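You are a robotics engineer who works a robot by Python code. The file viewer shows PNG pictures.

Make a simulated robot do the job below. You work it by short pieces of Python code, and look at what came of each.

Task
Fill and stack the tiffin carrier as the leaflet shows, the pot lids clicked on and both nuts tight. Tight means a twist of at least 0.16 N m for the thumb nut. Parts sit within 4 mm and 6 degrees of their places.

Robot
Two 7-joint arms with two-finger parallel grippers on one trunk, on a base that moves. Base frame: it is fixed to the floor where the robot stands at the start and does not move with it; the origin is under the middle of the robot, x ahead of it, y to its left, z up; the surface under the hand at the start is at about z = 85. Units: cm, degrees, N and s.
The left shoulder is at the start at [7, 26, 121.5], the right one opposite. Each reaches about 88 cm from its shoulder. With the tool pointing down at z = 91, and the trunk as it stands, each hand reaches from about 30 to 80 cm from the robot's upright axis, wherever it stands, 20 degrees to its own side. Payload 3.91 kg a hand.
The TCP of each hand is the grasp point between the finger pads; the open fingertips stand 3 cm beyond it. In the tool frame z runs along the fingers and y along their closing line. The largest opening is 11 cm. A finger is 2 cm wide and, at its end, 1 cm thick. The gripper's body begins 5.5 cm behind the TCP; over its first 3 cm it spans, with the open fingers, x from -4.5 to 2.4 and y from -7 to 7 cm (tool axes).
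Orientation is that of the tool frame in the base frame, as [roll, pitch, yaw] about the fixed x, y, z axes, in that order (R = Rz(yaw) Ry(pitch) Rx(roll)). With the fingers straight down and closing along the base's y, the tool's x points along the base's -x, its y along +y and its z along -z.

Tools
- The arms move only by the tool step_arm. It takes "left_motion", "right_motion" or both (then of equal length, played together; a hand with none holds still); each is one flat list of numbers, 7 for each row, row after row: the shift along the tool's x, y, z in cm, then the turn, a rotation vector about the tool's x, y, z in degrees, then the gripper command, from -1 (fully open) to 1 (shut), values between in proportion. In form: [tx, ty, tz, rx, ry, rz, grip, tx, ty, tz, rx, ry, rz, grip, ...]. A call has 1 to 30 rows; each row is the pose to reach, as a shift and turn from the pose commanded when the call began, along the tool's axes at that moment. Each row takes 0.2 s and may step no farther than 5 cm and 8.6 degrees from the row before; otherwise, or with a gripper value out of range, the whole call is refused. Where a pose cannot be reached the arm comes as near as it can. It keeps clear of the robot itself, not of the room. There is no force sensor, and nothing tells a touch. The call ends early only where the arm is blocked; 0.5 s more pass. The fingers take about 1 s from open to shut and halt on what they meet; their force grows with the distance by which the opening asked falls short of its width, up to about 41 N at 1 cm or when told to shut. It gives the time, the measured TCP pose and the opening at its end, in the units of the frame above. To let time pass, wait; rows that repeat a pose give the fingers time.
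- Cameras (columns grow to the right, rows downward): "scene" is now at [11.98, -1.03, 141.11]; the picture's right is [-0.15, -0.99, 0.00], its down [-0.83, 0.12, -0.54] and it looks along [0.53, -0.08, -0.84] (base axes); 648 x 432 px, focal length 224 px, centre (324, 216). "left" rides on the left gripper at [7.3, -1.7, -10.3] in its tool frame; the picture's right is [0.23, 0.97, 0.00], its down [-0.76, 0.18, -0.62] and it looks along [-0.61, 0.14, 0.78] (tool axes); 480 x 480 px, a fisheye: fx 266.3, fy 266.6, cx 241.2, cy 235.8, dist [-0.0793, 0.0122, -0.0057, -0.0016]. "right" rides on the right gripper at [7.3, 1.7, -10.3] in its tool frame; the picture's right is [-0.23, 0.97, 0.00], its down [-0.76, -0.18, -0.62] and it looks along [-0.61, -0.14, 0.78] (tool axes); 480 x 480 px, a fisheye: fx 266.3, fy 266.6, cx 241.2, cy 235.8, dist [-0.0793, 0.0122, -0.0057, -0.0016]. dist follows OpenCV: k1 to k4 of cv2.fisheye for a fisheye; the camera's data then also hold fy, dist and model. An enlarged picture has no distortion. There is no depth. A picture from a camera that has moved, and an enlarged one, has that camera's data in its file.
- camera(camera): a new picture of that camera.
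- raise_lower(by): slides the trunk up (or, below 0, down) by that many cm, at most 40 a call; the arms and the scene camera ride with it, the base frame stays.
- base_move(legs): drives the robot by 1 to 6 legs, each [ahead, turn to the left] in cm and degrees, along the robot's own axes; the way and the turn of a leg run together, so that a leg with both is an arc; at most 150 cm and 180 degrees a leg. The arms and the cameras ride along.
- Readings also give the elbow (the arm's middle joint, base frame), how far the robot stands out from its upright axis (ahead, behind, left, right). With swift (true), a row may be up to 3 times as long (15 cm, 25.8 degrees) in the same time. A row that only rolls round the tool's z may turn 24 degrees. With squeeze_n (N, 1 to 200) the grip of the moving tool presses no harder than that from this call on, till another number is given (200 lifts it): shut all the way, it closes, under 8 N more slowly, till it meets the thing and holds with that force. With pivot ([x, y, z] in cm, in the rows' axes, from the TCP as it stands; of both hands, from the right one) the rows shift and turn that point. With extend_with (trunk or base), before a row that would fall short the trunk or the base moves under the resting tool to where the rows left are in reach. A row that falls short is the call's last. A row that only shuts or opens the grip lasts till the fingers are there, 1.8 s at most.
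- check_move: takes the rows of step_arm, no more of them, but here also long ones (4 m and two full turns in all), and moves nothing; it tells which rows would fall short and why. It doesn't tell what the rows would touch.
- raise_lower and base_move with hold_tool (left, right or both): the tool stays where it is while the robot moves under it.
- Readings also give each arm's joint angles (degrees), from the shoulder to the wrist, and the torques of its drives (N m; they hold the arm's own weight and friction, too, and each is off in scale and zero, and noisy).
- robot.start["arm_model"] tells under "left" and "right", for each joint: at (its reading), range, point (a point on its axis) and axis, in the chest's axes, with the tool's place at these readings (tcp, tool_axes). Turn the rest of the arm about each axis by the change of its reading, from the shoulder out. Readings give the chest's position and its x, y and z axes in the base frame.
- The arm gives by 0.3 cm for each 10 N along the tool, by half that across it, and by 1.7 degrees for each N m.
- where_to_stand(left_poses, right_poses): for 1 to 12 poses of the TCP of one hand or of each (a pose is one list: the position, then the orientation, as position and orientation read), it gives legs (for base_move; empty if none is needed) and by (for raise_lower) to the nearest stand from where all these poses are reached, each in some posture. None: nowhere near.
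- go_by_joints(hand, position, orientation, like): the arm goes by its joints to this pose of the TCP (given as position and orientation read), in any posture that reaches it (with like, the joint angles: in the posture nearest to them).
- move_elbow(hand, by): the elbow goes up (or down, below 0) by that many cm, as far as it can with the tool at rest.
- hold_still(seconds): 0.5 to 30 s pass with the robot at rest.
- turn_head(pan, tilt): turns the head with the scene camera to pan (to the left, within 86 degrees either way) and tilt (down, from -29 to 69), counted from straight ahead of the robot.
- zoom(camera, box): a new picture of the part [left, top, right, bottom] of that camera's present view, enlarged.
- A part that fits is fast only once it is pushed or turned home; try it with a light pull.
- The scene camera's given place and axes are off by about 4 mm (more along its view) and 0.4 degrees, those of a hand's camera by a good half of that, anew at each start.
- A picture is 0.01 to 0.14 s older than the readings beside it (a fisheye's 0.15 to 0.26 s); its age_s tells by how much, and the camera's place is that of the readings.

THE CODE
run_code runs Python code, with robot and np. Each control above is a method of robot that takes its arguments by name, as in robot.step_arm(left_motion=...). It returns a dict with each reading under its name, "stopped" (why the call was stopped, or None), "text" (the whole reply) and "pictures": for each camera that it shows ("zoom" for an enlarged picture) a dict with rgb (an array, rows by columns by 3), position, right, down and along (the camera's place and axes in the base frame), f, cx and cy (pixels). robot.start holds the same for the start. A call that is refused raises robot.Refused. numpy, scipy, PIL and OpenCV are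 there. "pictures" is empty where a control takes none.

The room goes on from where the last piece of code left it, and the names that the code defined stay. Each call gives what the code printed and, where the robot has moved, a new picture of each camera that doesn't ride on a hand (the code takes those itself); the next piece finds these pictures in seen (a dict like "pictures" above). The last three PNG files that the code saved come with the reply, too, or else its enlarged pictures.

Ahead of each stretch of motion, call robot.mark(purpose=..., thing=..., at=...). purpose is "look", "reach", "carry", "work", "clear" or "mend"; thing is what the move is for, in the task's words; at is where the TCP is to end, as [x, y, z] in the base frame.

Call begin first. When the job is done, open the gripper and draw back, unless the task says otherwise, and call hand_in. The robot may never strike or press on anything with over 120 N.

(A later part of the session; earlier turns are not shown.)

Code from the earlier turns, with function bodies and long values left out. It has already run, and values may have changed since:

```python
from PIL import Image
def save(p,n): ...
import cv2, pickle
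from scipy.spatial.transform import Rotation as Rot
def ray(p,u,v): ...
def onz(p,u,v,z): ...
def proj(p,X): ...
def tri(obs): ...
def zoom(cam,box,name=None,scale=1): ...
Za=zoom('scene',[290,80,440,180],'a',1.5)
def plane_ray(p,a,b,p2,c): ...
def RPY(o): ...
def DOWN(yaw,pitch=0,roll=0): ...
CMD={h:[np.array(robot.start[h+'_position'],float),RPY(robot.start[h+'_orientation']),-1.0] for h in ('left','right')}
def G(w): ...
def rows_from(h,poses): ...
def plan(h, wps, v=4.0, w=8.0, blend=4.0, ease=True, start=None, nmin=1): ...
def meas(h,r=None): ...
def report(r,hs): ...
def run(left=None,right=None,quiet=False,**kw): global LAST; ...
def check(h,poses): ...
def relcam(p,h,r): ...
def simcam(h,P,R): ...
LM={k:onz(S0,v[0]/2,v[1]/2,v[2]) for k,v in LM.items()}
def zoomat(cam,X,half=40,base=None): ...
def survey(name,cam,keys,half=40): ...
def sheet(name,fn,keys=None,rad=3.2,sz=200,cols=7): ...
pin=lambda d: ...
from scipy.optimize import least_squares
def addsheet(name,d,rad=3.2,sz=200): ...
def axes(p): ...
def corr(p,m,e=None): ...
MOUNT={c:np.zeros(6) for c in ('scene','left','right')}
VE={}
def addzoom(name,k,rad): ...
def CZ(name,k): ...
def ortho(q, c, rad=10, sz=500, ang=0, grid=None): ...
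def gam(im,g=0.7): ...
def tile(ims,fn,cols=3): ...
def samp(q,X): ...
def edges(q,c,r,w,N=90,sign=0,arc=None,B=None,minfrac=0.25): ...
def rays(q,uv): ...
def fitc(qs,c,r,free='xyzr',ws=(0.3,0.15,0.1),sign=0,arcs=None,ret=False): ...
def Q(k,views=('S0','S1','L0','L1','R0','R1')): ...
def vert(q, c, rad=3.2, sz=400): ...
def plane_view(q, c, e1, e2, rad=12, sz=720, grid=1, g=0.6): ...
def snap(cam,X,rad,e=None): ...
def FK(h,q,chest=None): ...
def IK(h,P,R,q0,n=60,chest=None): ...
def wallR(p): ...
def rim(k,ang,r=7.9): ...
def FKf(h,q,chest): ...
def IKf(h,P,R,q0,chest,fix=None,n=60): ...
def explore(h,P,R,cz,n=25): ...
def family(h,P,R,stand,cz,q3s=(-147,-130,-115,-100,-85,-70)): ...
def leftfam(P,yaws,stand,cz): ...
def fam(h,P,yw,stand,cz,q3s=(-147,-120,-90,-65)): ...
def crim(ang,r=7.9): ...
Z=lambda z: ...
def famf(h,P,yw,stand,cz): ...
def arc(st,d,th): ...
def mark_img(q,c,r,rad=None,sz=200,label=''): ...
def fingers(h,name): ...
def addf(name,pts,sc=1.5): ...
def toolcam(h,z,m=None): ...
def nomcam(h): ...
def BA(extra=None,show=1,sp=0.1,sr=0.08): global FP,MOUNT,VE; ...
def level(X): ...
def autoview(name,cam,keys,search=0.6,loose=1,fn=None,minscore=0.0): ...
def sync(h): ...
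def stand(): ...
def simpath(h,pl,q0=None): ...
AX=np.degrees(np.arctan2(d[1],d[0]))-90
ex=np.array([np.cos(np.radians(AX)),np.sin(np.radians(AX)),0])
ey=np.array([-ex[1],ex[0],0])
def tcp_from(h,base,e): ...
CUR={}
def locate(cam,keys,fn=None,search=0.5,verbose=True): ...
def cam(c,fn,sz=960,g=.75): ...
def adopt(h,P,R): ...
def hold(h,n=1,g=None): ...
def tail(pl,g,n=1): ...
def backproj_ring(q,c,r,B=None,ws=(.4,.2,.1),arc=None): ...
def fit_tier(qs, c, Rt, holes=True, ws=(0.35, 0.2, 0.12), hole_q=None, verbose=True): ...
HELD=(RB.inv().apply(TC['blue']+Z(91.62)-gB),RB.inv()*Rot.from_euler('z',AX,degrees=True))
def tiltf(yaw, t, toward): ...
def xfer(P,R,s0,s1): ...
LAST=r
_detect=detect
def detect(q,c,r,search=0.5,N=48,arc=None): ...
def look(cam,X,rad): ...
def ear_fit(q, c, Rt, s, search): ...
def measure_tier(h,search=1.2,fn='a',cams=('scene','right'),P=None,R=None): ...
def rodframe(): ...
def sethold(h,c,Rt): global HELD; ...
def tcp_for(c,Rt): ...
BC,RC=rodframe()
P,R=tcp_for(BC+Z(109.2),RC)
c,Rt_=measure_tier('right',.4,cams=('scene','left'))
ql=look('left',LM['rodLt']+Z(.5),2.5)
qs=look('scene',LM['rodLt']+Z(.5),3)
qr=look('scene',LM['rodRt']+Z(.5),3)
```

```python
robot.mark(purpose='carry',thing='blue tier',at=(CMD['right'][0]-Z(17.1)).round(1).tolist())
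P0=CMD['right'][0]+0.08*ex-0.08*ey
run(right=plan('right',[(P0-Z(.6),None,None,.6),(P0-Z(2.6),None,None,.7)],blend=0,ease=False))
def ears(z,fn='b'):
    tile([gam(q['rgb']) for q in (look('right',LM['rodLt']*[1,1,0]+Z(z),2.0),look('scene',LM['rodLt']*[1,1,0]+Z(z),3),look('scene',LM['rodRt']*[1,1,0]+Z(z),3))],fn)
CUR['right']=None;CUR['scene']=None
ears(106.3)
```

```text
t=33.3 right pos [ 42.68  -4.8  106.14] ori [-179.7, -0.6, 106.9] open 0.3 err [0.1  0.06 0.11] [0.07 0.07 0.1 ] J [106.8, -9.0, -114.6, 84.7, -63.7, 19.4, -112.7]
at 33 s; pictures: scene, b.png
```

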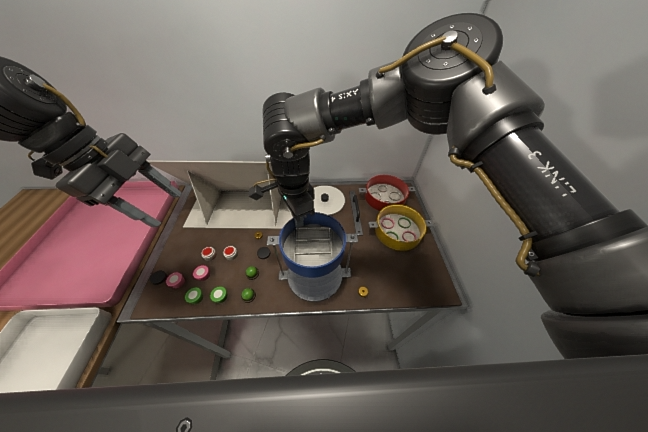

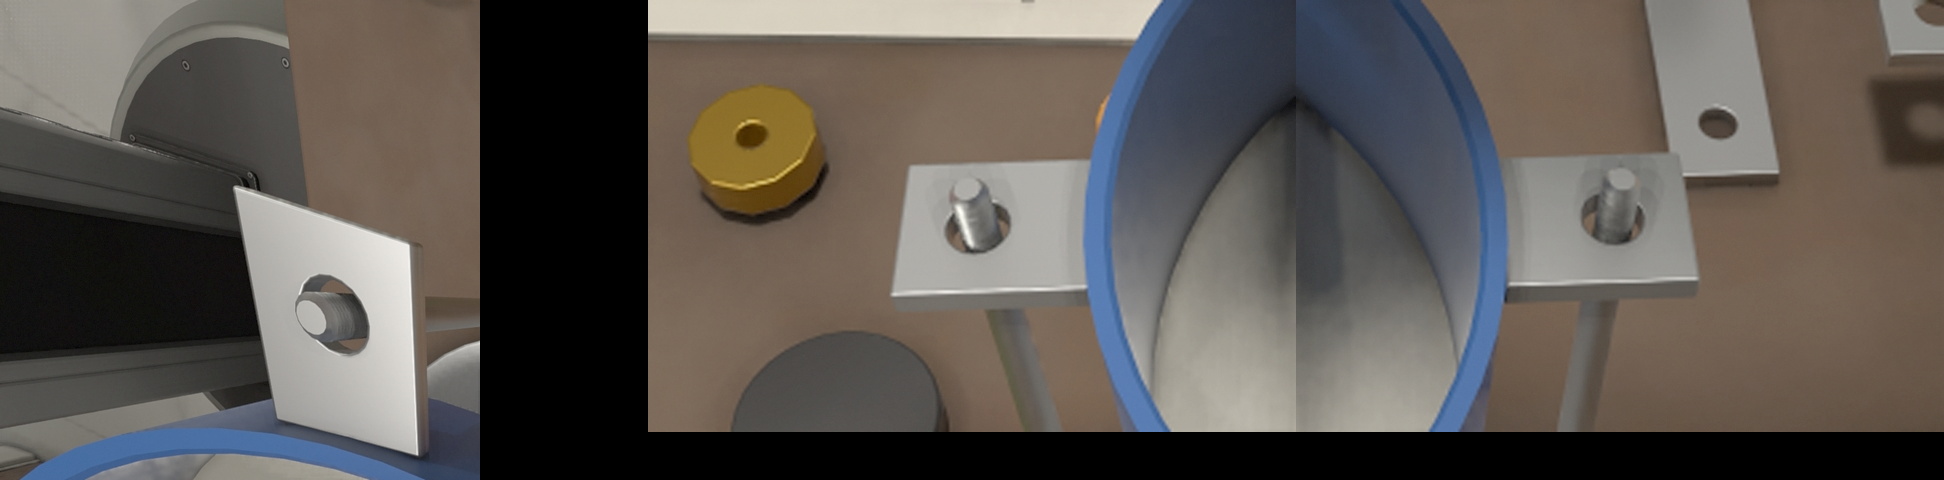

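```python
P0=CMD['right'][0].copy()
run(right=plan('right',[(P0-Z(13.6),None,None,2.0),(P0-Z(14.55),None,None,.5)],blend=0))
print(LAST['right_joint torques'])
locate('scene',['rodLt','rodRt','g2','pot2','nutR','yelL','barN'])
ears(91.5)
q=look('scene',BC+Z(90),12); Image.fromarray(gam(q['rgb'])).resize((1296,864),Image.LANCZOS).save('a.png')
locate('left',['g2','pot2','lid2','nutL','nutR','knob','rodLt'])
ql=look('left',BC+Z(88.5)+8*ey,5); Image.fromarray(gam(ql['rgb'])).resize((864,864),Image.LANCZOS).save('c.png')
```

```text
t=35.5 right pos [42.64 -5.   91.49] ori [-179.6, -0.5, 106.9] open 0.3 err [ 0.06 -0.14  0.01] [-0.05  0.14  0.1 ] J [90.9, -12.8, -124.4, 74.4, -56.3, 10.1, -117.4] 
[27.7, -0.07, 7.01, -2.22, -0.05, 0.23, -0.01]
scene [-0.   -0.    0.01 -0.    0.    0.01] {'rodLt': 0.01, 'rodRt': 0.01, 'g2': 0.0, 'pot2': 0.01, 'nutR': 0.0, 'yelL': 0.0, 'barN': 0.0}
left true tcp [ 39.59  20.78 122.03] true-cmd [ 0.14 -0.02  0.09] [-0.03 -0.13  0.12] {'g2': 0.02, 'pot2': 0.01, 'lid2': 0.01, 'nutL': 0.02, 'nutR': 0.01, 'knob': 0.02, 'rodLt': 0.02}
at 36 s; pictures: scene, b.png, a.png, c.png
```

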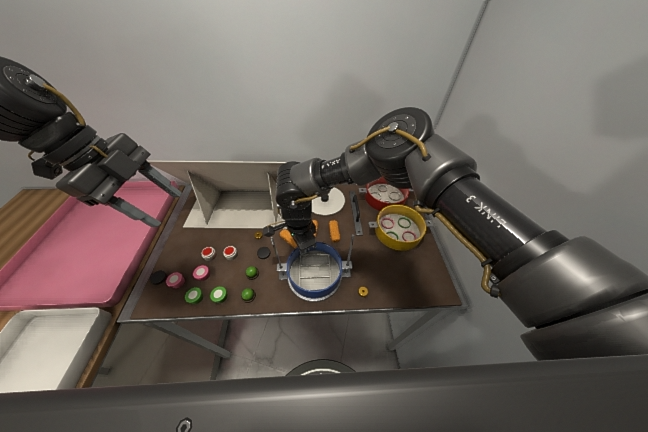

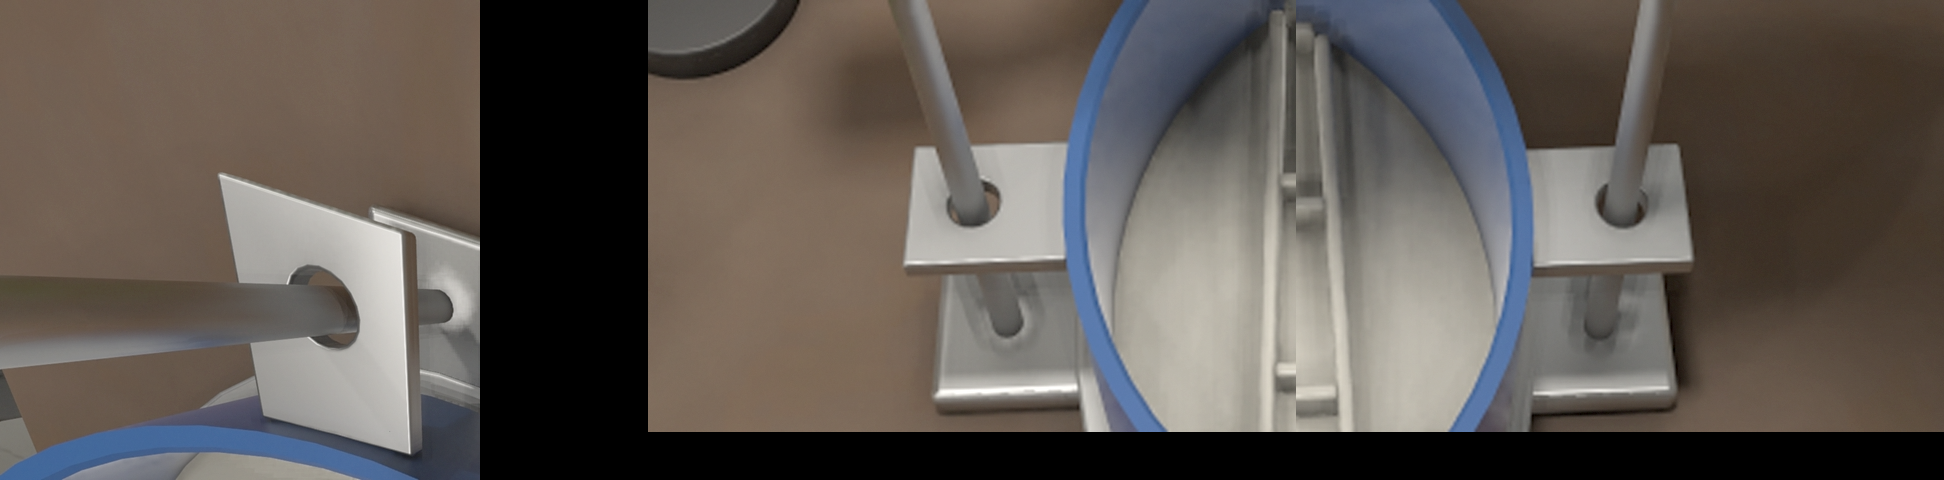

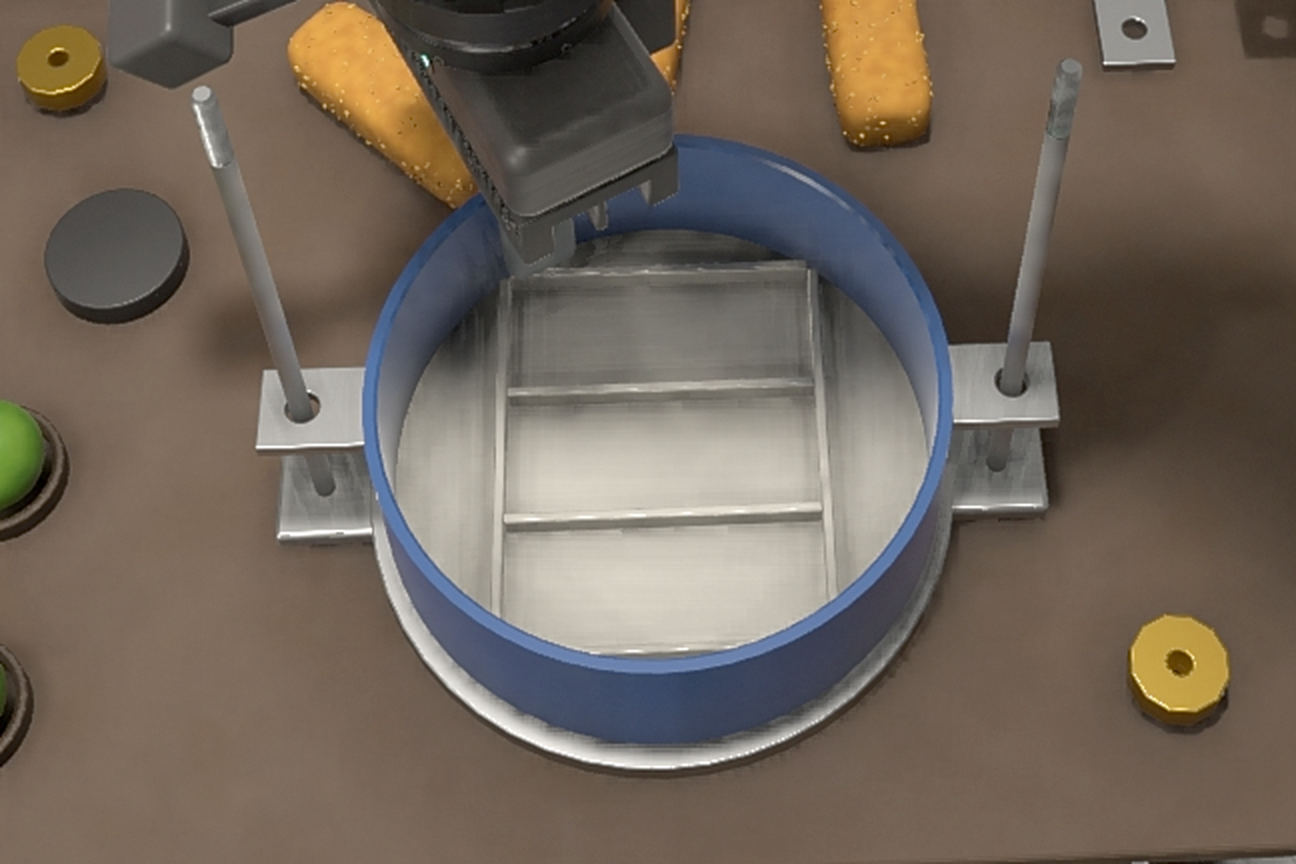

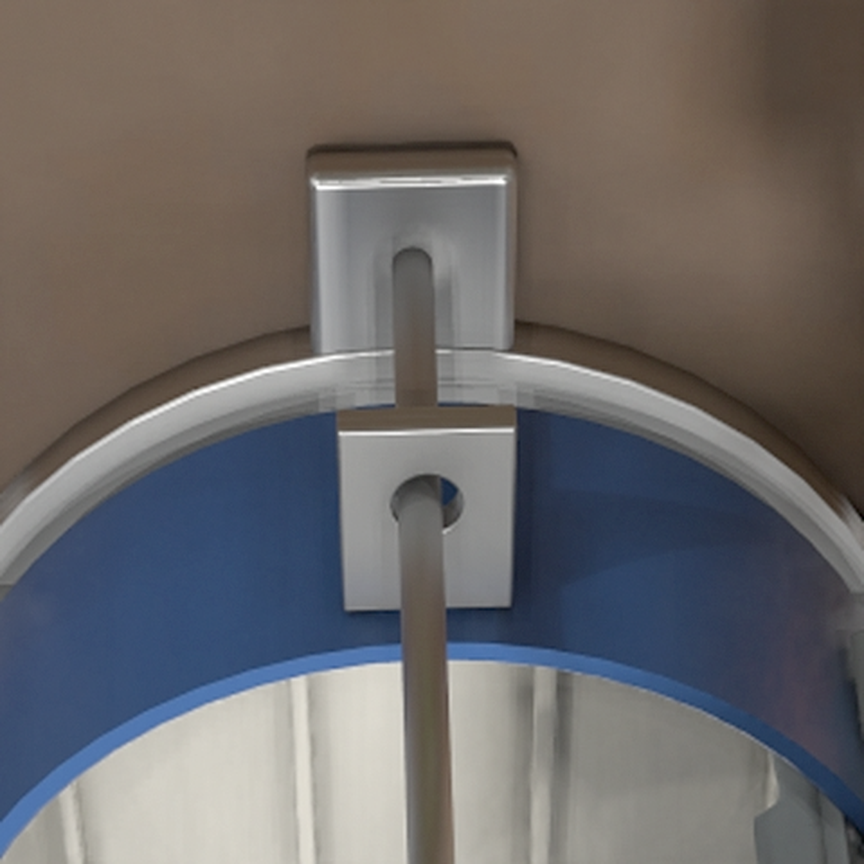

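```python
def hole3(X,cams=('scene','left'),r=.48,search=.4):
    obs=[]
    for cm in cams:
        q=look(cm,X,1.6);x,sc,info=detect(q,X,r,search);obs.append((q,*proj(q,x)))
    return tri(obs)
print('left ear',hole3(LM['rodLt']*[1,1,0]+Z(91.5)))
def FKw(h,q=None):
    x,y,hd=stand();Rz=Rot.from_euler('z',hd,degrees=True);o=np.array([x,y,0])
    p,R,pts,axs=FKf(h,np.array(LAST[h+'_joint angles']) if q is None else q,np.array([0,0,LAST['chest position'][2]]));return Rz.apply(pts)+o,Rz.apply(axs)
pts,axs=FKw('right'); q=look('scene',pts[4]+[0,-3,0],18); im=cv2.resize(gam(q['rgb'],.6),None,fx=2,fy=2,interpolation=cv2.INTER_CUBIC)
for i in (3,4,5,6):
    u,v=proj(q,pts[i])*2; r=5*q['f']*2/((pts[i]-q['position'])@q['along']); cv2.circle(im,(int(u),int(v)),int(r),(0,255,255),1); a=proj(q,pts[i]+5*axs[i])*2;b=proj(q,pts[i]-5*axs[i])*2;cv2.line(im,tuple(a.astype(int)),tuple(b.astype(int)),(255,0,0),1)
Image.fromarray(im).save('a.png')
ql=look('left',[60,-3,106],12);qs=look('scene',[60,8,104],18)
tile([cv2.resize(gam(q_['rgb']),None,fx=1.5,fy=1.5,interpolation=cv2.INTER_CUBIC) for q_ in (ql,qs)],'b',2)
def orange(im):
    hsv=cv2.cvtColor(im,cv2.COLOR_RGB2HSV); m=((hsv[...,0]>8)&(hsv[...,0]<24)&(hsv[...,1]>140)&(hsv[...,2]>45)).astype(np.uint8)
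    m=cv2.morphologyEx(m,cv2.MORPH_CLOSE,np.ones((5,5)));return cv2.morphologyEx(m,cv2.MORPH_OPEN,np.ones((9,9)))
def rb_pts(L,W,H,r,n=14):
    d=np.array([[np.cos(a)*np.cos(b),np.sin(a)*np.cos(b),np.sin(b)] for a in np.linspace(0,2*np.pi,16,endpoint=False)+.01 for b in np.linspace(-1.5,1.5,8)])
    return np.sign(d)*(np.array([L,W,H])/2-r)+d*r
DIRS=np.array([[np.cos(a),np.sin(a)] for a in np.linspace(0,2*np.pi,48,endpoint=False)])
def support(q,X):
    m=orange(q['rgb']);n,lab=cv2.connectedComponents(m);u,v=proj(q,X).astype(int);yy,xx=np.nonzero(lab==lab[v,u]);return (np.c_[xx,yy]+.5)@DIRS.T
ROLL={}
for k,a in (('f1',32),('f2',-17),('f3',-9)):
    X=LM[k]*[1,1,0]+Z(87.3);qs_=[CZ('S1',k),CZ('R1',k)]
    S=[support(q_,X).max(0) for q_ in qs_]
    def f(y):
        P=Rot.from_euler('z',y[2],degrees=True).apply(rb_pts(*y[3:7]))+[y[0],y[1],86.24+y[5]/2]
        return np.concatenate([((proj(q_,P)@DIRS.T).max(0)-s)*60/q_['f'] for q_,s in zip(qs_,S)])
    s=least_squares(f,[X[0],X[1],a,8.4,3,2,.6],loss='soft_l1',f_scale=.05);ROLL[k]=s.x;print(k,s.x,np.abs(s.fun).mean().round(3))
```

```text
left ear (array([37.1 ,  2.16, 91.8 ]), array([0.03, 0.03]))
f1 [49.43 -1.76 35.67  8.7   3.1   2.5   1.06] 0.032
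f2 [ 50.97  -9.79 -19.6    8.62   3.02   2.32   0.87] 0.027
f3 [ 49.06 -17.35  -8.13   8.62   3.03   2.32   0.85] 0.025
at 36 s; pictures: a.png, b.png
```

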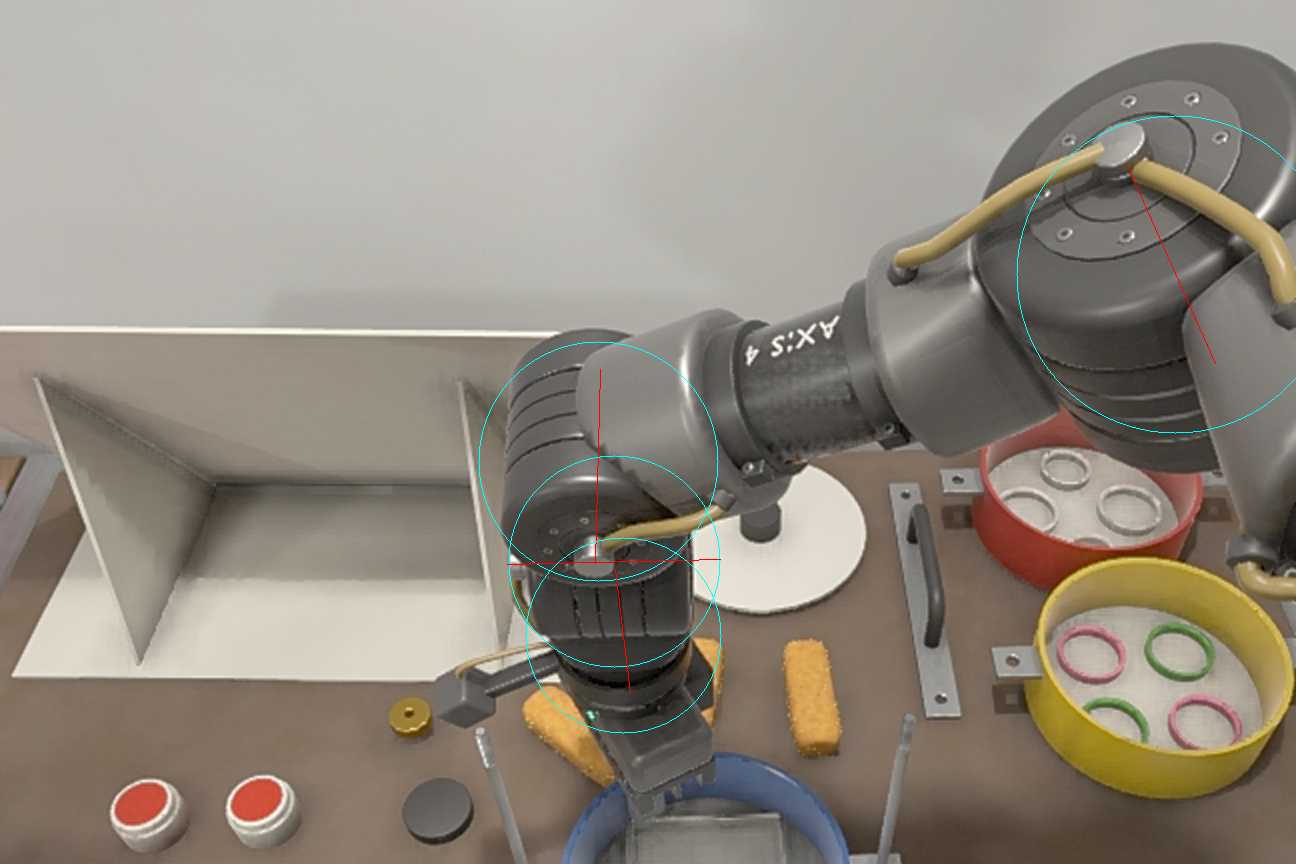

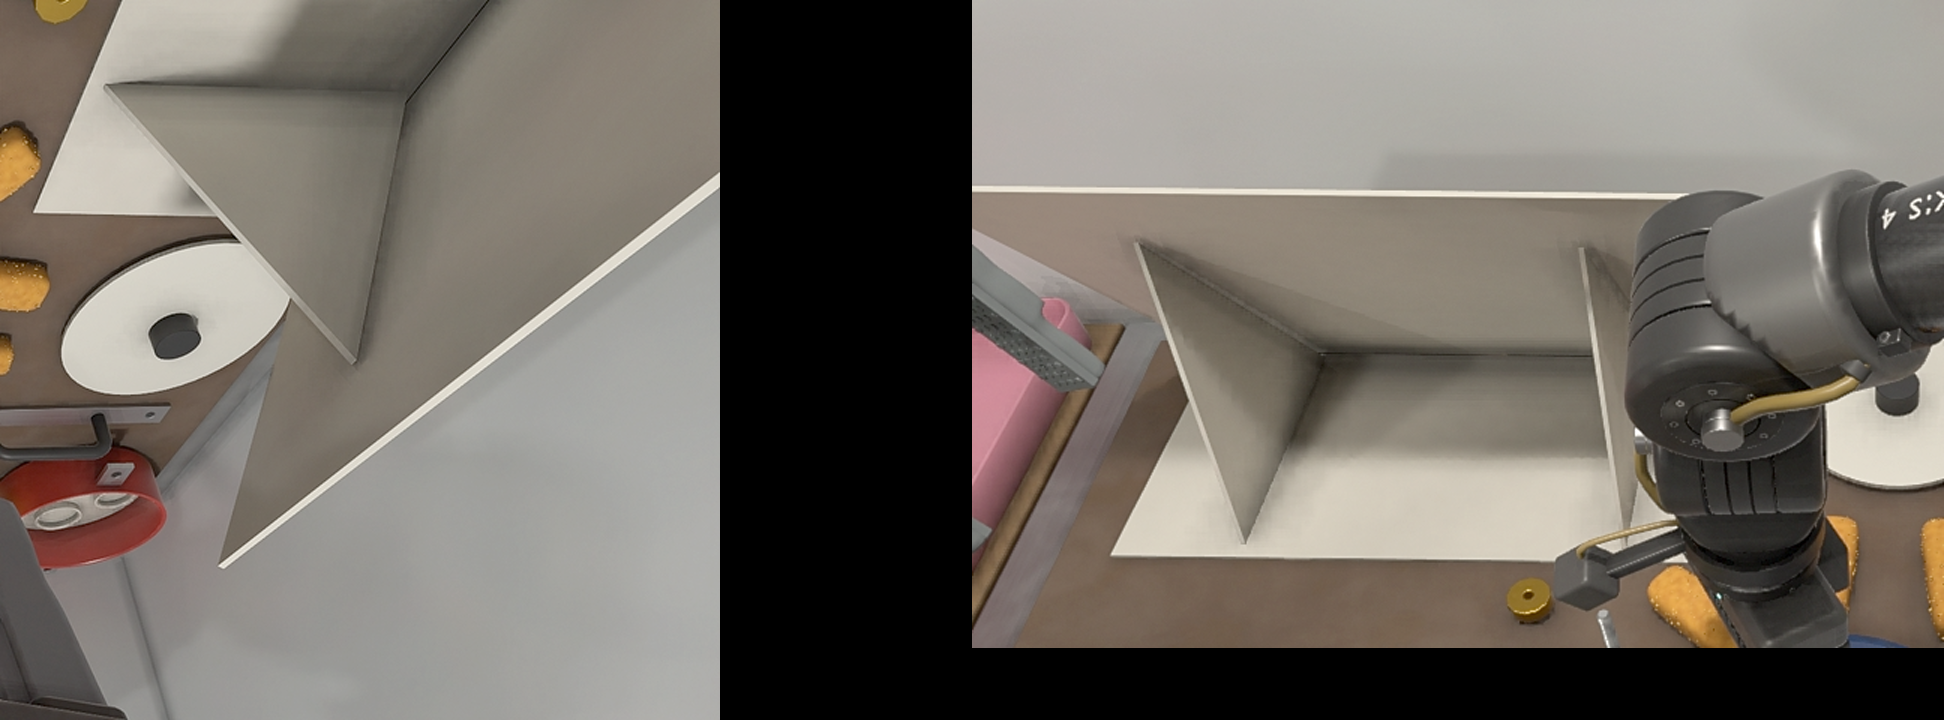

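```python
TRc,e=tri([(ql,222/1.5,566/1.5),(corr(Za,MOUNT['scene'],VE['S0']),166/1.5,161/1.5)]);print('TR',TRc,e)
BT,e=tri([(ql,355/1.5,363/1.5),(qs,612/1.5,248/1.5)]);print('brace top',BT,e)
BF=onz(ql,105/1.5,87/1.5,86.5);FR=onz(ql,35/1.5,211/1.5,86.5);FL=onz(qs,(1112-972)/1.5,555/1.5,86.5);BB=onz(ql,406/1.5,103/1.5,86.5);print(BF,FR,FL,BB)
le=(FL-FR)/np.linalg.norm(FL-FR);Wl=np.linalg.norm(FL-FR);off=(BF-FR)@le
def seg(a,b,st=.4): n=int(np.linalg.norm(np.subtract(b,a))/st)+2; return np.linspace(a,b,n)
BRc=BB-off*le
LEAF=np.vstack([seg(TRc,TRc+Wl*le),seg(TRc,BRc),seg(BF,BT),seg(BF+(Wl-2*off)*le,BT+(Wl-2*off)*le),seg(FR,FL),seg(FR,BRc)]+[seg(TRc+(BRc-TRc)*t,TRc+(BRc-TRc)*t+Wl*le,1) for t in (.1,.2,.3,.4,.5)])
def circ(c,r,z,n=120): a=np.linspace(0,2*np.pi,n,endpoint=False);return np.c_[c[0]+r*np.cos(a),c[1]+r*np.sin(a),np.full(n,z)]
def obstacles(rimz,extra={}):
    O={'rodL':(seg(LM['rodLt']*[1,1,0]+Z(87),LM['rodLt']),.3),'rodR':(seg(LM['rodRt']*[1,1,0]+Z(87),LM['rodRt']),.3),'leaf':(LEAF,.2),
       'tier':(np.vstack([circ(BC,7.89,z) for z in np.arange(rimz-.2,87,-1.0)]),.2),
       'ears':(np.vstack([BC+s*v*ey+u*ex+Z(rimz-.9) for s in (1,-1) for v in (8.5,9.5,10.8) for u in (-1,0,1)]),.3)}
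    O.update(extra);return O
def boxd(X,lo,hi): d=np.maximum(np.maximum(np.array(lo)-X,X-np.array(hi)),0); return np.linalg.norm(d,axis=1)
def hand_d(h,P,R,g,X):
    T=R.inv().apply(X-P);w=5.5*(1-g)/2;Ta=np.c_[T[:,0],np.abs(T[:,1]),T[:,2]];s=-1 if h=='left' else 1
    D={'tip':boxd(Ta,[-1,w,0],[1,w+1.0,3]),'fing':boxd(Ta,[-1,w,-6.5],[1,w+1.55,0.1]),'body':boxd(T,[-2.4,-5.8,-11],[2.4,5.8,-5.5]),'motor':boxd(T,[-5.5,-3.5,-9.5],[-2.4,3.5,-5.5])}
    p,A=nomcam(h);Tc=(T-p)@A; D['cam']=boxd(Tc,[-1.6,-1.6,-3.2],[1.6,1.6,0.2])
    a=np.array([3.5,.8*s,-13.0]);b=p-A[:,2]*2;t=np.clip((T-a)@(b-a)/((b-a)@(b-a)),0,1);D['brk']=np.linalg.norm(T-a-t[:,None]*(b-a),axis=1)-1.2
    D['wr']=np.hypot(np.maximum(np.hypot(T[:,0],T[:,1])-3.9,0),np.maximum(np.maximum(-17-T[:,2],T[:,2]+11),0))
    return D
def capd(X,a,b,r): t=np.clip((X-a)@(b-a)/((b-a)@(b-a)+1e-9),0,1);return np.linalg.norm(X-a-t[:,None]*(b-a),axis=1)-r
def clear(h,pl,O,q0=None,thr=2.0,grip=None,arm=True,verbose=True):
    x,y,hd=stand();Rz=Rot.from_euler('z',hd,degrees=True);o=np.array([x,y,0]);q=np.array(LAST[h+'_joint angles'] if q0 is None else q0,float);best={};me=0;wl=99;q7=[]
    for i,(P,R,g) in enumerate(pl):
        if arm:
            q,e,el=IKf(h,Rz.inv().apply(P-o),Rz.inv()*R,q,np.array([0,0,LAST['chest position'][2]]));me=max(me,e);pts,axs=FKw(h,q);wl=min(wl,wallR(pts[3]));q7.append(q[6])
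        for n,(X,r) in O.items():
            D=hand_d(h,P,R,g if grip is None else min(g,grip),X)
            if arm: D.update(j6=capd(X,pts[5]-1.2*axs[5],pts[5]+1.2*axs[5],4.6),j5=capd(X,pts[4]-1.8*axs[4],pts[4]+1.8*axs[4],4.6),fore=capd(X,pts[3],pts[4],4.2),elb=capd(X,pts[3],pts[3],7))
            for k,d in D.items():
                m=d.min()-r
                if m<best.get((n,k),(thr,))[0]: best[(n,k)]=(round(float(m),1),i)
    if verbose: print(h,len(pl),'rows; ikerr',round(me,1),'wall',round(wl,1),'q',q.round(0).astype(int).tolist(),{a+'-'+b:v for (a,b),v in best.items()})
    return q if verbose else min([v[0] for v in best.values()]+[thr])
O=obstacles(92.4)
for k in ('lid2','nutL','pot2','g2'):
    r0={'lid2':2.12,'nutL':1.36,'pot2':2.0,'g2':1.8}[k];c=LM[k]*[1,1,0]+Z(86.2)
    qq=[look('scene',LM[k],3.5),look('left',LM[k],3.5)]
    arcs=[(np.degrees(np.arctan2(*(q_['position']-c)[1::-1]))+np.array([-50,50])) for q_ in qq]
    print(k,'foot',fitc(qq,c,r0,'z' if k!='g2' else 'zr',ws=(.3,.15),arcs=arcs))
tile([gam(q_['rgb']) for q_ in [look('scene',LM['lid2'],3.5),look('left',LM['lid2'],3.5),look('left',LM['nutL'],3)]],'a')
```

```text
TR [ 57.91  -6.03 112.44] [0.04 0.04]
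brace top [ 62.73   1.26 106.59] [0.04 0.04]
[56.82  2.86 86.5 ] [53.89 -4.84 86.5 ] [63.72 35.45 86.5 ] [74.06 -1.87 86.5 ]
lid2 foot (array([46.33,  7.66, 86.03,  2.12]), (180, 0.006))
nutL foot (array([53.56,  8.92, 86.53,  1.36]), (180, 0.011))
pot2 foot (array([48.21, 18.08, 86.1 ,  2.  ]), (180, 0.046))
g2 foot (array([34.48, 20.7 , 85.48,  1.55]), (178, 0.024))
at 36 s; pictures: a.png
```

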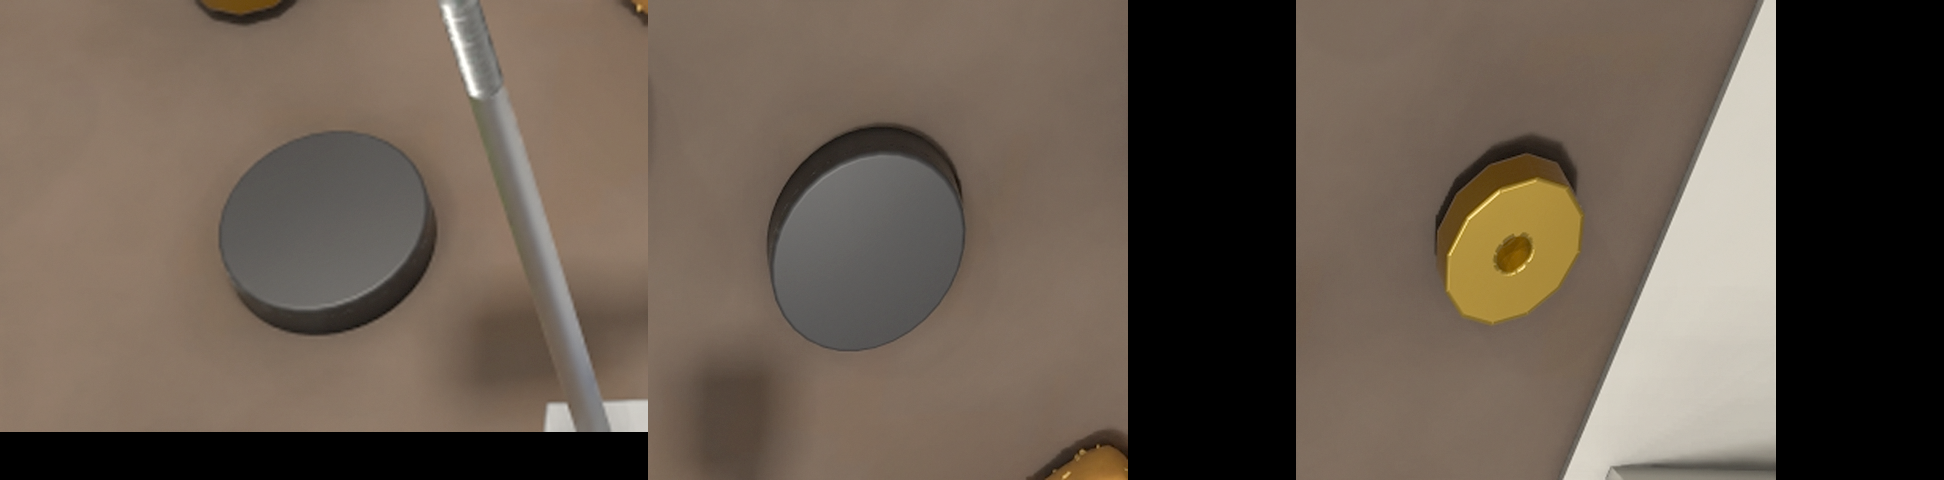

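```python
TZ=86.03
for k,a in (('f1',32),('f2',-17),('f3',-9)):
    X=LM[k]*[1,1,0]+Z(87.3);qs_=[CZ('S1',k),CZ('R1',k)]+([look('left',X,6)] if k!='f1' else [])
    S=[support(q_,X).max(0) for q_ in qs_[:2]]
    def f(y):
        P=Rot.from_euler('z',y[2],degrees=True).apply(rb_pts(*y[3:7]))+[y[0],y[1],TZ+y[5]/2]
        return np.concatenate([((proj(q_,P)@DIRS.T).max(0)-s)*60/q_['f'] for q_,s in zip(qs_,S)])
    s=least_squares(f,[X[0],X[1],a,8.4,3,2,.6],loss='soft_l1',f_scale=.05);ROLL[k]=s.x;print(k,s.x,np.abs(s.fun).mean().round(3))
def UV(u,v,z,c=None): return (BC if c is None else c)+u*ex+v*ey+Z(z)
P0,R0_,_=CMD['right'];g3=np.array([*ROLL['f3'][:2],TZ+3.8]);R3=DOWN(ROLL['f3'][2])
pl0=hold('right',1,G(2.2))
pl1=plan('right',[(P0+Z(6.5),None,None,3),((45,-12,98.5),DOWN(50),G(3.5)),(g3+Z(6.5),R3,G(4.8))],start=pl0[-1],blend=[2,3])
q=clear('right',pl0+pl1,O)
pl2=plan('right',[(g3,None,None)],start=pl1[-1],v=2.5);q=clear('right',pl2,O,q)
d3=UV(3.9,0,91.5)
pl3=plan('right',[(g3+Z(7.7),None,G(3)),(d3+Z(6),DOWN(AX+90),None),(d3,None,None,2)],start=[g3,R3,G(3)],blend=[1.5,1]);q=clear('right',pl3,O,q,grip=G(3.6))
print(check('right',pl0+pl1+pl2)['text'])
# left hand: roll 2 to the near slot, roll 1 to the middle
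g2=np.array([*ROLL['f2'][:2],TZ+3.8]);R2=tiltf(ROLL['f2'][2]+180,10,ROLL['f2'][2])
la=plan('left',[((44,4,113),tiltf(120,5,0),G(4.8)),((47.5,-7,106),R2,None),(g2+Z(5),None,None),(g2,None,None)],blend=[6,3,2]);q=clear('left',la,O);print(check('left',la)['text'])
d2=UV(-3.9,0,91.5);Rd2=Rot.from_euler('z',AX-90-ROLL['f2'][2],degrees=True)*R2
lb=plan('left',[(g2+Z(7.7),None,G(3)),(d2+Z(6),Rd2,None),(d2,None,None,2)],start=[g2,R2,G(3)],blend=[1.5,1]);q=clear('left',lb,O,q,grip=G(3.6))
g1=np.array([*ROLL['f1'][:2],TZ+3.8]);R1_=DOWN(ROLL['f1'][2]+90)
lc=plan('left',[(d2+Z(6),None,G(3.6)),(g1+Z(7),R1_,G(10)),(g1,None,None,2)],start=[d2,Rd2,G(3.6)],blend=[1.5,1]);q=clear('left',lc,O,q)
```

```text
f1 [49.46 -1.75 35.82  8.69  3.13  2.73  1.11] 0.025
f2 [ 51.01  -9.79 -19.71   8.62   3.05   2.54   0.93] 0.024
f3 [ 49.09 -17.37  -8.01   8.59   3.06   2.54   0.9 ] 0.023
right 19 rows; ikerr 0.0 wall 19.1 q [88, 3, -107, 66, -74, 5, -28] {'tier-tip': (0.8, 1), 'tier-fing': (0.8, 0)}
right 4 rows; ikerr 0.0 wall 19.3 q [82, 1, -110, 59, -68, 3, -32] {}
right 17 rows; ikerr 0.0 wall 19.0 q [88, -5, -118, 87, -63, 0, -88] {'tier-tip': (0.9, 14), 'tier-fing': (0.4, 16)}
every row is in reach
left 18 rows; ikerr 0.0 wall 64.1 q [85, -5, -120, 65, -57, -1, 154] {}
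left hand would fall short: row 9, 10, 11, 12, 13, 14, 15, 16, 17, 18 (row 9: the arm would meet the other arm; short by 2.5 cm and 7.0 degrees; the last pose is in reach with the trunk moved by -30.0 cm; with extend_with the robot looks for a place from which the rows are in reach)
left 16 rows; ikerr 0.0 wall 64.6 q [91, 1, -124, 110, -48, -12, 103] {'rodL-cam': (1.6, 7), 'tier-tip': (0.9, 15), 'tier-fing': (0.4, 15)}
left 12 rows; ikerr 0.0 wall 68.3 q [90, 3, -126, 75, -54, 9, 121] {'tier-tip': (0.9, 0), 'tier-fing': (0.7, 11), 'rodL-cam': (-0.1, 4), 'rodL-brk': (0.4, 4), 'rodL-wr': (1.8, 3), 'leaf-tip': (0.3, 11)}
at 36 s; pictures: scene, 566_zoom.png, 568_zoom.png
```

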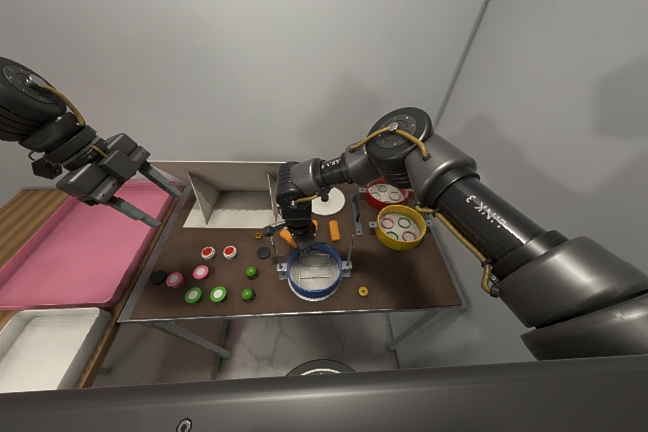

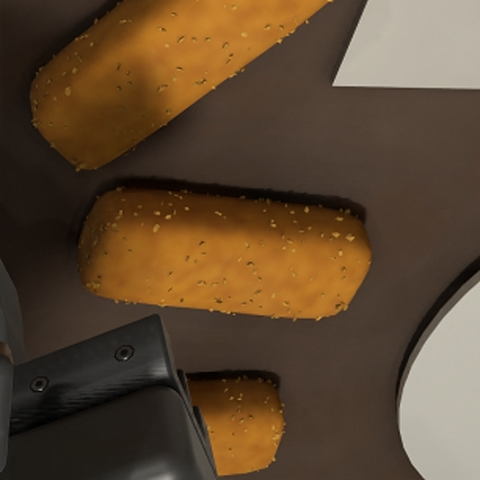

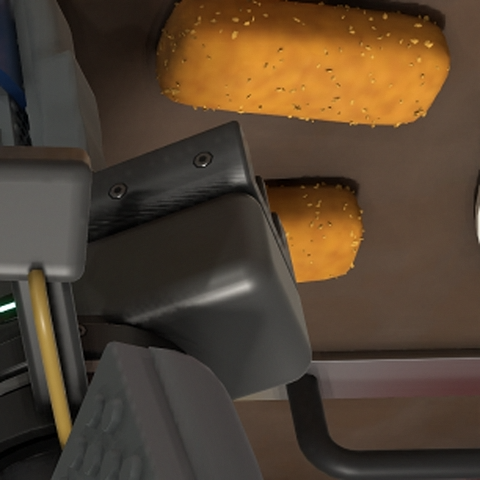

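```python
robot.mark(purpose='reach',thing='roll',at=g3.round(1).tolist())
run(right=pl0+pl1)
locate('scene',['rodLt','rodRt','g2','pot2','nutR','yelL','lid2'])
P,R=locate('right',['knob','barN','barF','yelL','redL','nutR'],'b')
print('left ear',hole3(LM['rodLt']*[1,1,0]+Z(91.75)))
q=look('right',g3-Z(2.5),6);im=gam(q['rgb']).copy()
y=ROLL['f3'];pts=proj(q,Rot.from_euler('z',y[2],degrees=True).apply(rb_pts(*y[3:7]))+[y[0],y[1],TZ+y[5]/2]);cv2.polylines(im,[cv2.convexHull(pts.astype(np.int32))],True,(0,255,255),1)
tile([im,gam(look('scene',BC+Z(90),12)['rgb'])],'a',2)
```

```text
t=40.8 right pos [ 49.17 -17.27  96.22] ori [-179.7, 0.1, -8.1] open 4.8 err [ 0.08  0.1  -0.11] [ 0.31  0.06 -0.09] J [89.1, 2.7, -109.9, 67.1, -71.0, 7.0, -26.7] 
scene [-0.01 -0.01  0.    0.    0.01 -0.  ] {'rodLt': 0.01, 'rodRt': 0.01, 'g2': 0.0, 'pot2': 0.0, 'nutR': 0.01, 'yelL': 0.01, 'lid2': 0.01}
right true tcp [ 49.02 -17.31  96.43] true-cmd [-0.07  0.06  0.1 ] [0.23 0.16 0.03] {'barN': 0.0, 'yelL': 0.01}
left ear (array([37.09,  2.2 , 91.67]), array([0., 0.]))
at 41 s; pictures: scene, b.png, a.png
```

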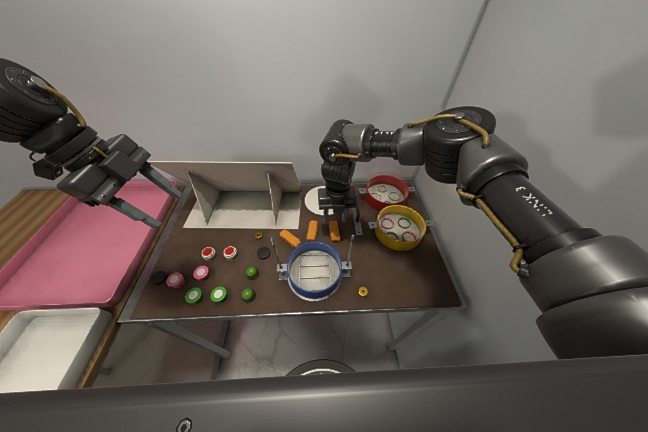

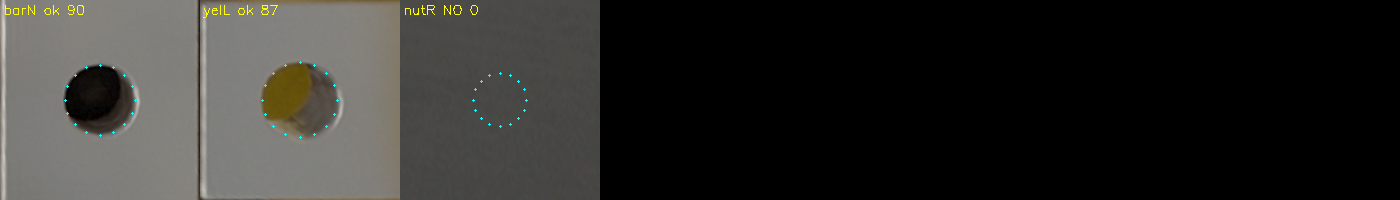

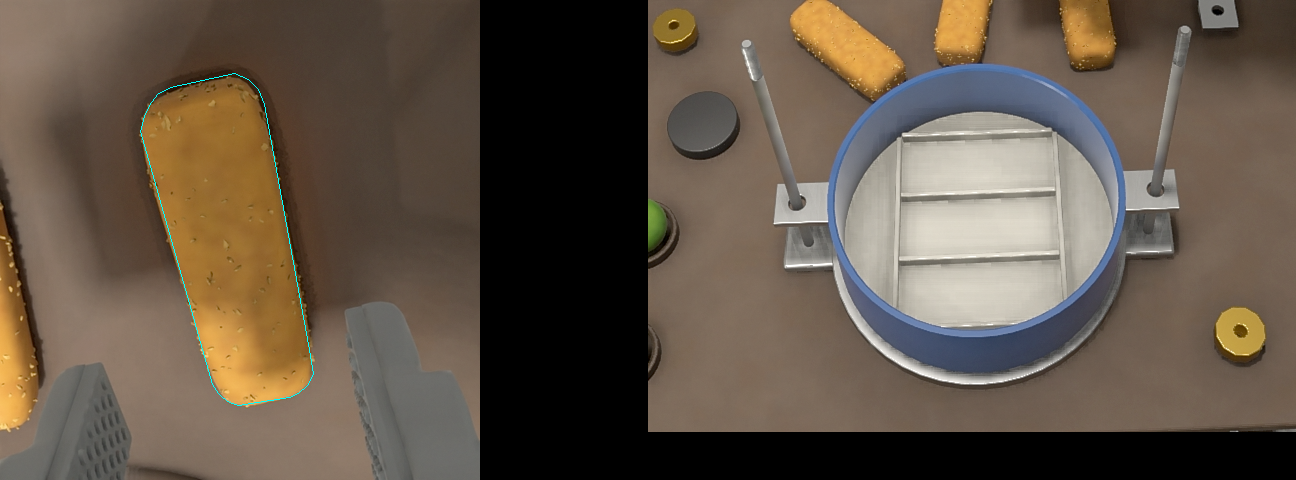

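```python
def tierpose(zear):
    H=[]
    for k in ('rodLt','rodRt'):
        X=LM[k]*[1,1,0]+Z(zear);q=look('scene',X,1.6)
        a=np.degrees(np.arctan2(*(q['position']-X)[1::-1]));x,sc,info=detect(q,X,.48,.3,arc=(a-120,a+120));H.append(x)
    d=H[0]-H[1];c=(H[0]+H[1])/2*[1,1,0];yaw=np.degrees(np.arctan2(d[1],d[0]))-90
    print('tier off u,v',np.array([(c-BC)@ex,(c-BC)@ey]),'yaw',round(yaw,2),'spacing',np.linalg.norm(d).round(2));return c,yaw
Cb,Yb=tierpose(91.67)
adopt('right',(P+CMD['right'][0])/2,CMD['right'][1])
run(right=tail(tail(plan('right',[(g3,R3,None)],v=2.5),G(4.8)),1.0),squeeze_n=12)
w=LAST['right_opening']
d3=UV(3.9,0,91.5,Cb);robot.mark(purpose='carry',thing='roll',at=d3.round(1).tolist())
pl=plan('right',[(g3+Z(8.2),None,None,3),(d3+Z(6.5),DOWN(Yb+90),None),(d3+Z(2),None,None,2.5)],blend=[1.5,1.5]);clear('right',pl,O,grip=G(3.1))
if 2.3<w<3.4: run(right=pl)
def held_roll(h,guess_yaw=0,fn=None):
    # pose of the roll in the tool frame from the hand camera's silhouette
    b=robot.camera(camera=h)['pictures'][h];t=toolcam(h,b);u,v=proj(t,[0.8,0,2.5])
    z=toolcam(h,robot.zoom(camera=h,box=[int(u-115),int(max(v-125,0)),int(u+115),int(v+100)])['pictures']['zoom'])
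    im=gam(z['rgb']).copy();pts=proj(z,Rot.from_euler('z',guess_yaw,degrees=True).apply(rb_pts(8.6,3.05,2.54,.9))+[0,0,2.53]);cv2.polylines(im,[cv2.convexHull(pts.astype(np.int32))],True,(0,255,255),1);return im
CUR['right']=None
def slots_overlay(q,c,yaw,z=88.3):
    im=gam(q['rgb']).copy();Rz=Rot.from_euler('z',yaw,degrees=True)
    for u in (-3.9,0,3.9): cv2.polylines(im,[proj(q,c+Rz.apply([[u-1.8,-4.5,z],[u-1.8,4.5,z],[u+1.8,4.5,z],[u+1.8,-4.5,z]])).astype(np.int32)],True,(0,255,255),1)
    return im
tile([held_roll('right'),slots_overlay(look('scene',BC+Z(90),9),Cb,Yb)],'a',2)
```

```text
tier off u,v [ 0.07 -0.01] yaw -10.69 spacing 19.57
t=44.1 right pos [ 49.08 -17.29  89.73] ori [-179.8, -0.1, -8.1] open 3.02 err [-0.01  0.08 -0.1 ] [ 0.18 -0.13 -0.09] J [82.5, 0.4, -113.2, 59.8, -65.9, 4.8, -30.4] 
right 16 rows; ikerr 0.0 wall 19.2 q [92, -5, -119, 89, -61, 2, -86] {'tier-tip': (1.1, 14), 'tier-fing': (1.2, 15)}
t=47.8 right pos [39.22 -8.19 93.37] ori [-179.9, -0.2, 79.2] open 3.02 err [ 0.11 -0.05 -0.13] [ 0.22  0.06 -0.11] J [93.1, -6.0, -122.1, 88.8, -57.5, 3.9, -84.6]
at 48 s; pictures: scene, a.png
```

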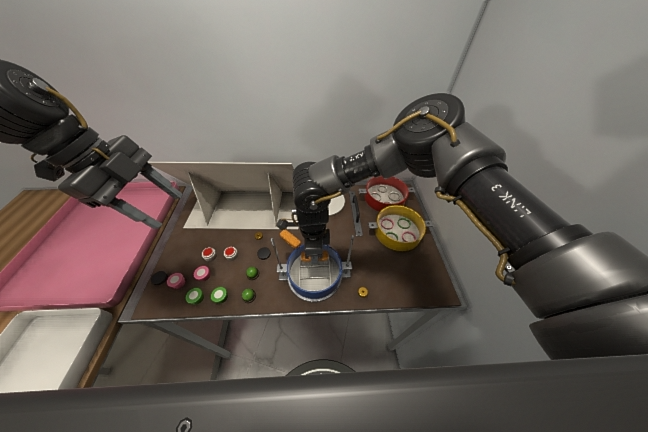

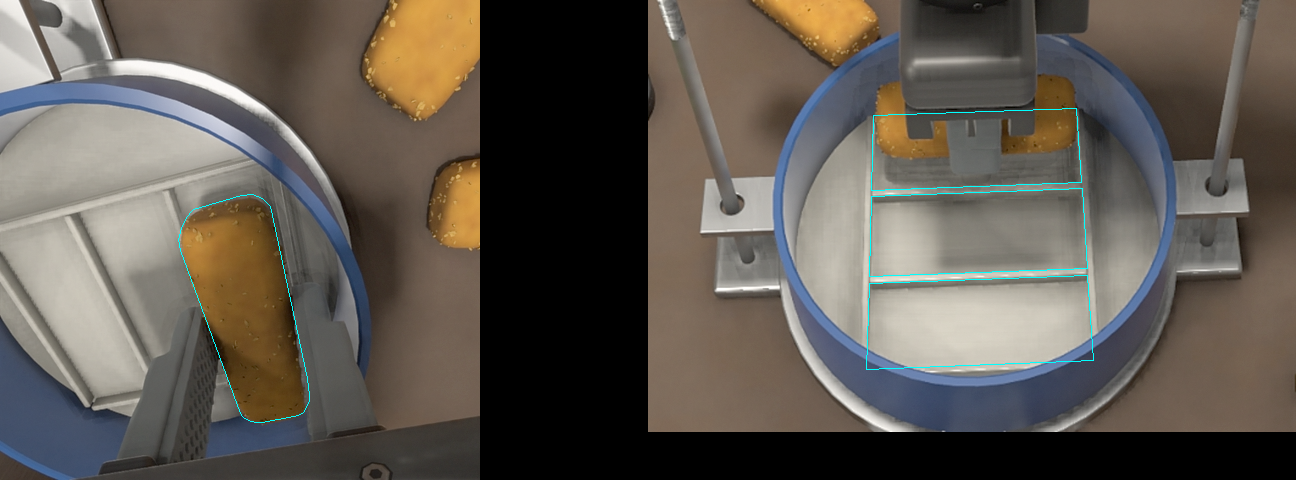

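```python
run(right=tail(tail(plan('right',[(d3-0.05*ex,None,None)],v=1.0),1.0),G(3.6)))
gY=rim('yel',35,7.86)+Z(90.8);RY=DOWN(AX+125)
robot.mark(purpose='clear',thing='roll',at=(gY+Z(9)).round(1).tolist())
pr=plan('right',[(d3+Z(6.5),None,None,3),((47,-17,99),DOWN(100),None),(gY+Z(9),RY,G(2.0))],blend=[1.5,5]);clear('right',pr,O);print(check('right',pr)['text'])
adopt('left',*locate('left',['g2','pot2','lid2','nutL','rodLt','g1']))
g2=np.array([*ROLL['f2'][:2],TZ+3.85]);R2=tiltf(ROLL['f2'][2]+180,10,ROLL['f2'][2]);g2=g2-R2.apply([0,0,2.55])*[1,1,0]
la=plan('left',[((44,4,113),tiltf(120,5,0),G(4.8)),((47.5,-7.5,105),R2,None),(g2+Z(6),None,None)],blend=[6,3]);clear('left',la,O)
la=hold('left',5)+la
print(len(pr),len(la))
for i in range(0,len(la),2): print(i,np.linalg.norm(la[i][0]-pr[min(i,len(pr)-1)][0]).round(1),end='; ')
n=len(la);t=robot.check_move(left_motion=rows_from('left',la),right_motion=rows_from('right',pr+[pr[-1]]*(n-len(pr))))['text'];print(t)
```

```text
t=49.3 right pos [39.19 -8.12 91.38] ori [179.8, 0.0, 79.1] open 3.62 err [ 0.13  0.01 -0.12] [-0.04 -0.2  -0.21] J [90.9, -6.6, -123.4, 87.1, -56.5, 2.1, -85.4] 
right 11 rows; ikerr 0.0 wall 11.3 q [103, 13, -142, 69, -47, 29, -154] {'tier-tip': (0.9, 0), 'tier-fing': (0.8, 0)}
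every row is in reach
left true tcp [ 39.56  20.76 122.04] true-cmd [ 0.1  -0.03  0.1 ] [-0.02 -0.13  0.12] {'g2': 0.01, 'pot2': 0.01, 'lid2': 0.01, 'nutL': 0.01, 'rodLt': 0.01, 'g1': 0.01}
left 16 rows; ikerr 0.0 wall 65.5 q [91, -3, -116, 73, -61, 0, 158] {}
11 21
0 40.9; 2 38.7; 4 43.7; 6 46.3; 8 48.2; 10 48.4; 12 43.1; 14 37.8; 16 32.7; 18 28.2; 20 27.1; every row is in reach
at 49 s; pictures: scene, 611_zoom.png, 612_zoom.png, 613_zoom.png
```

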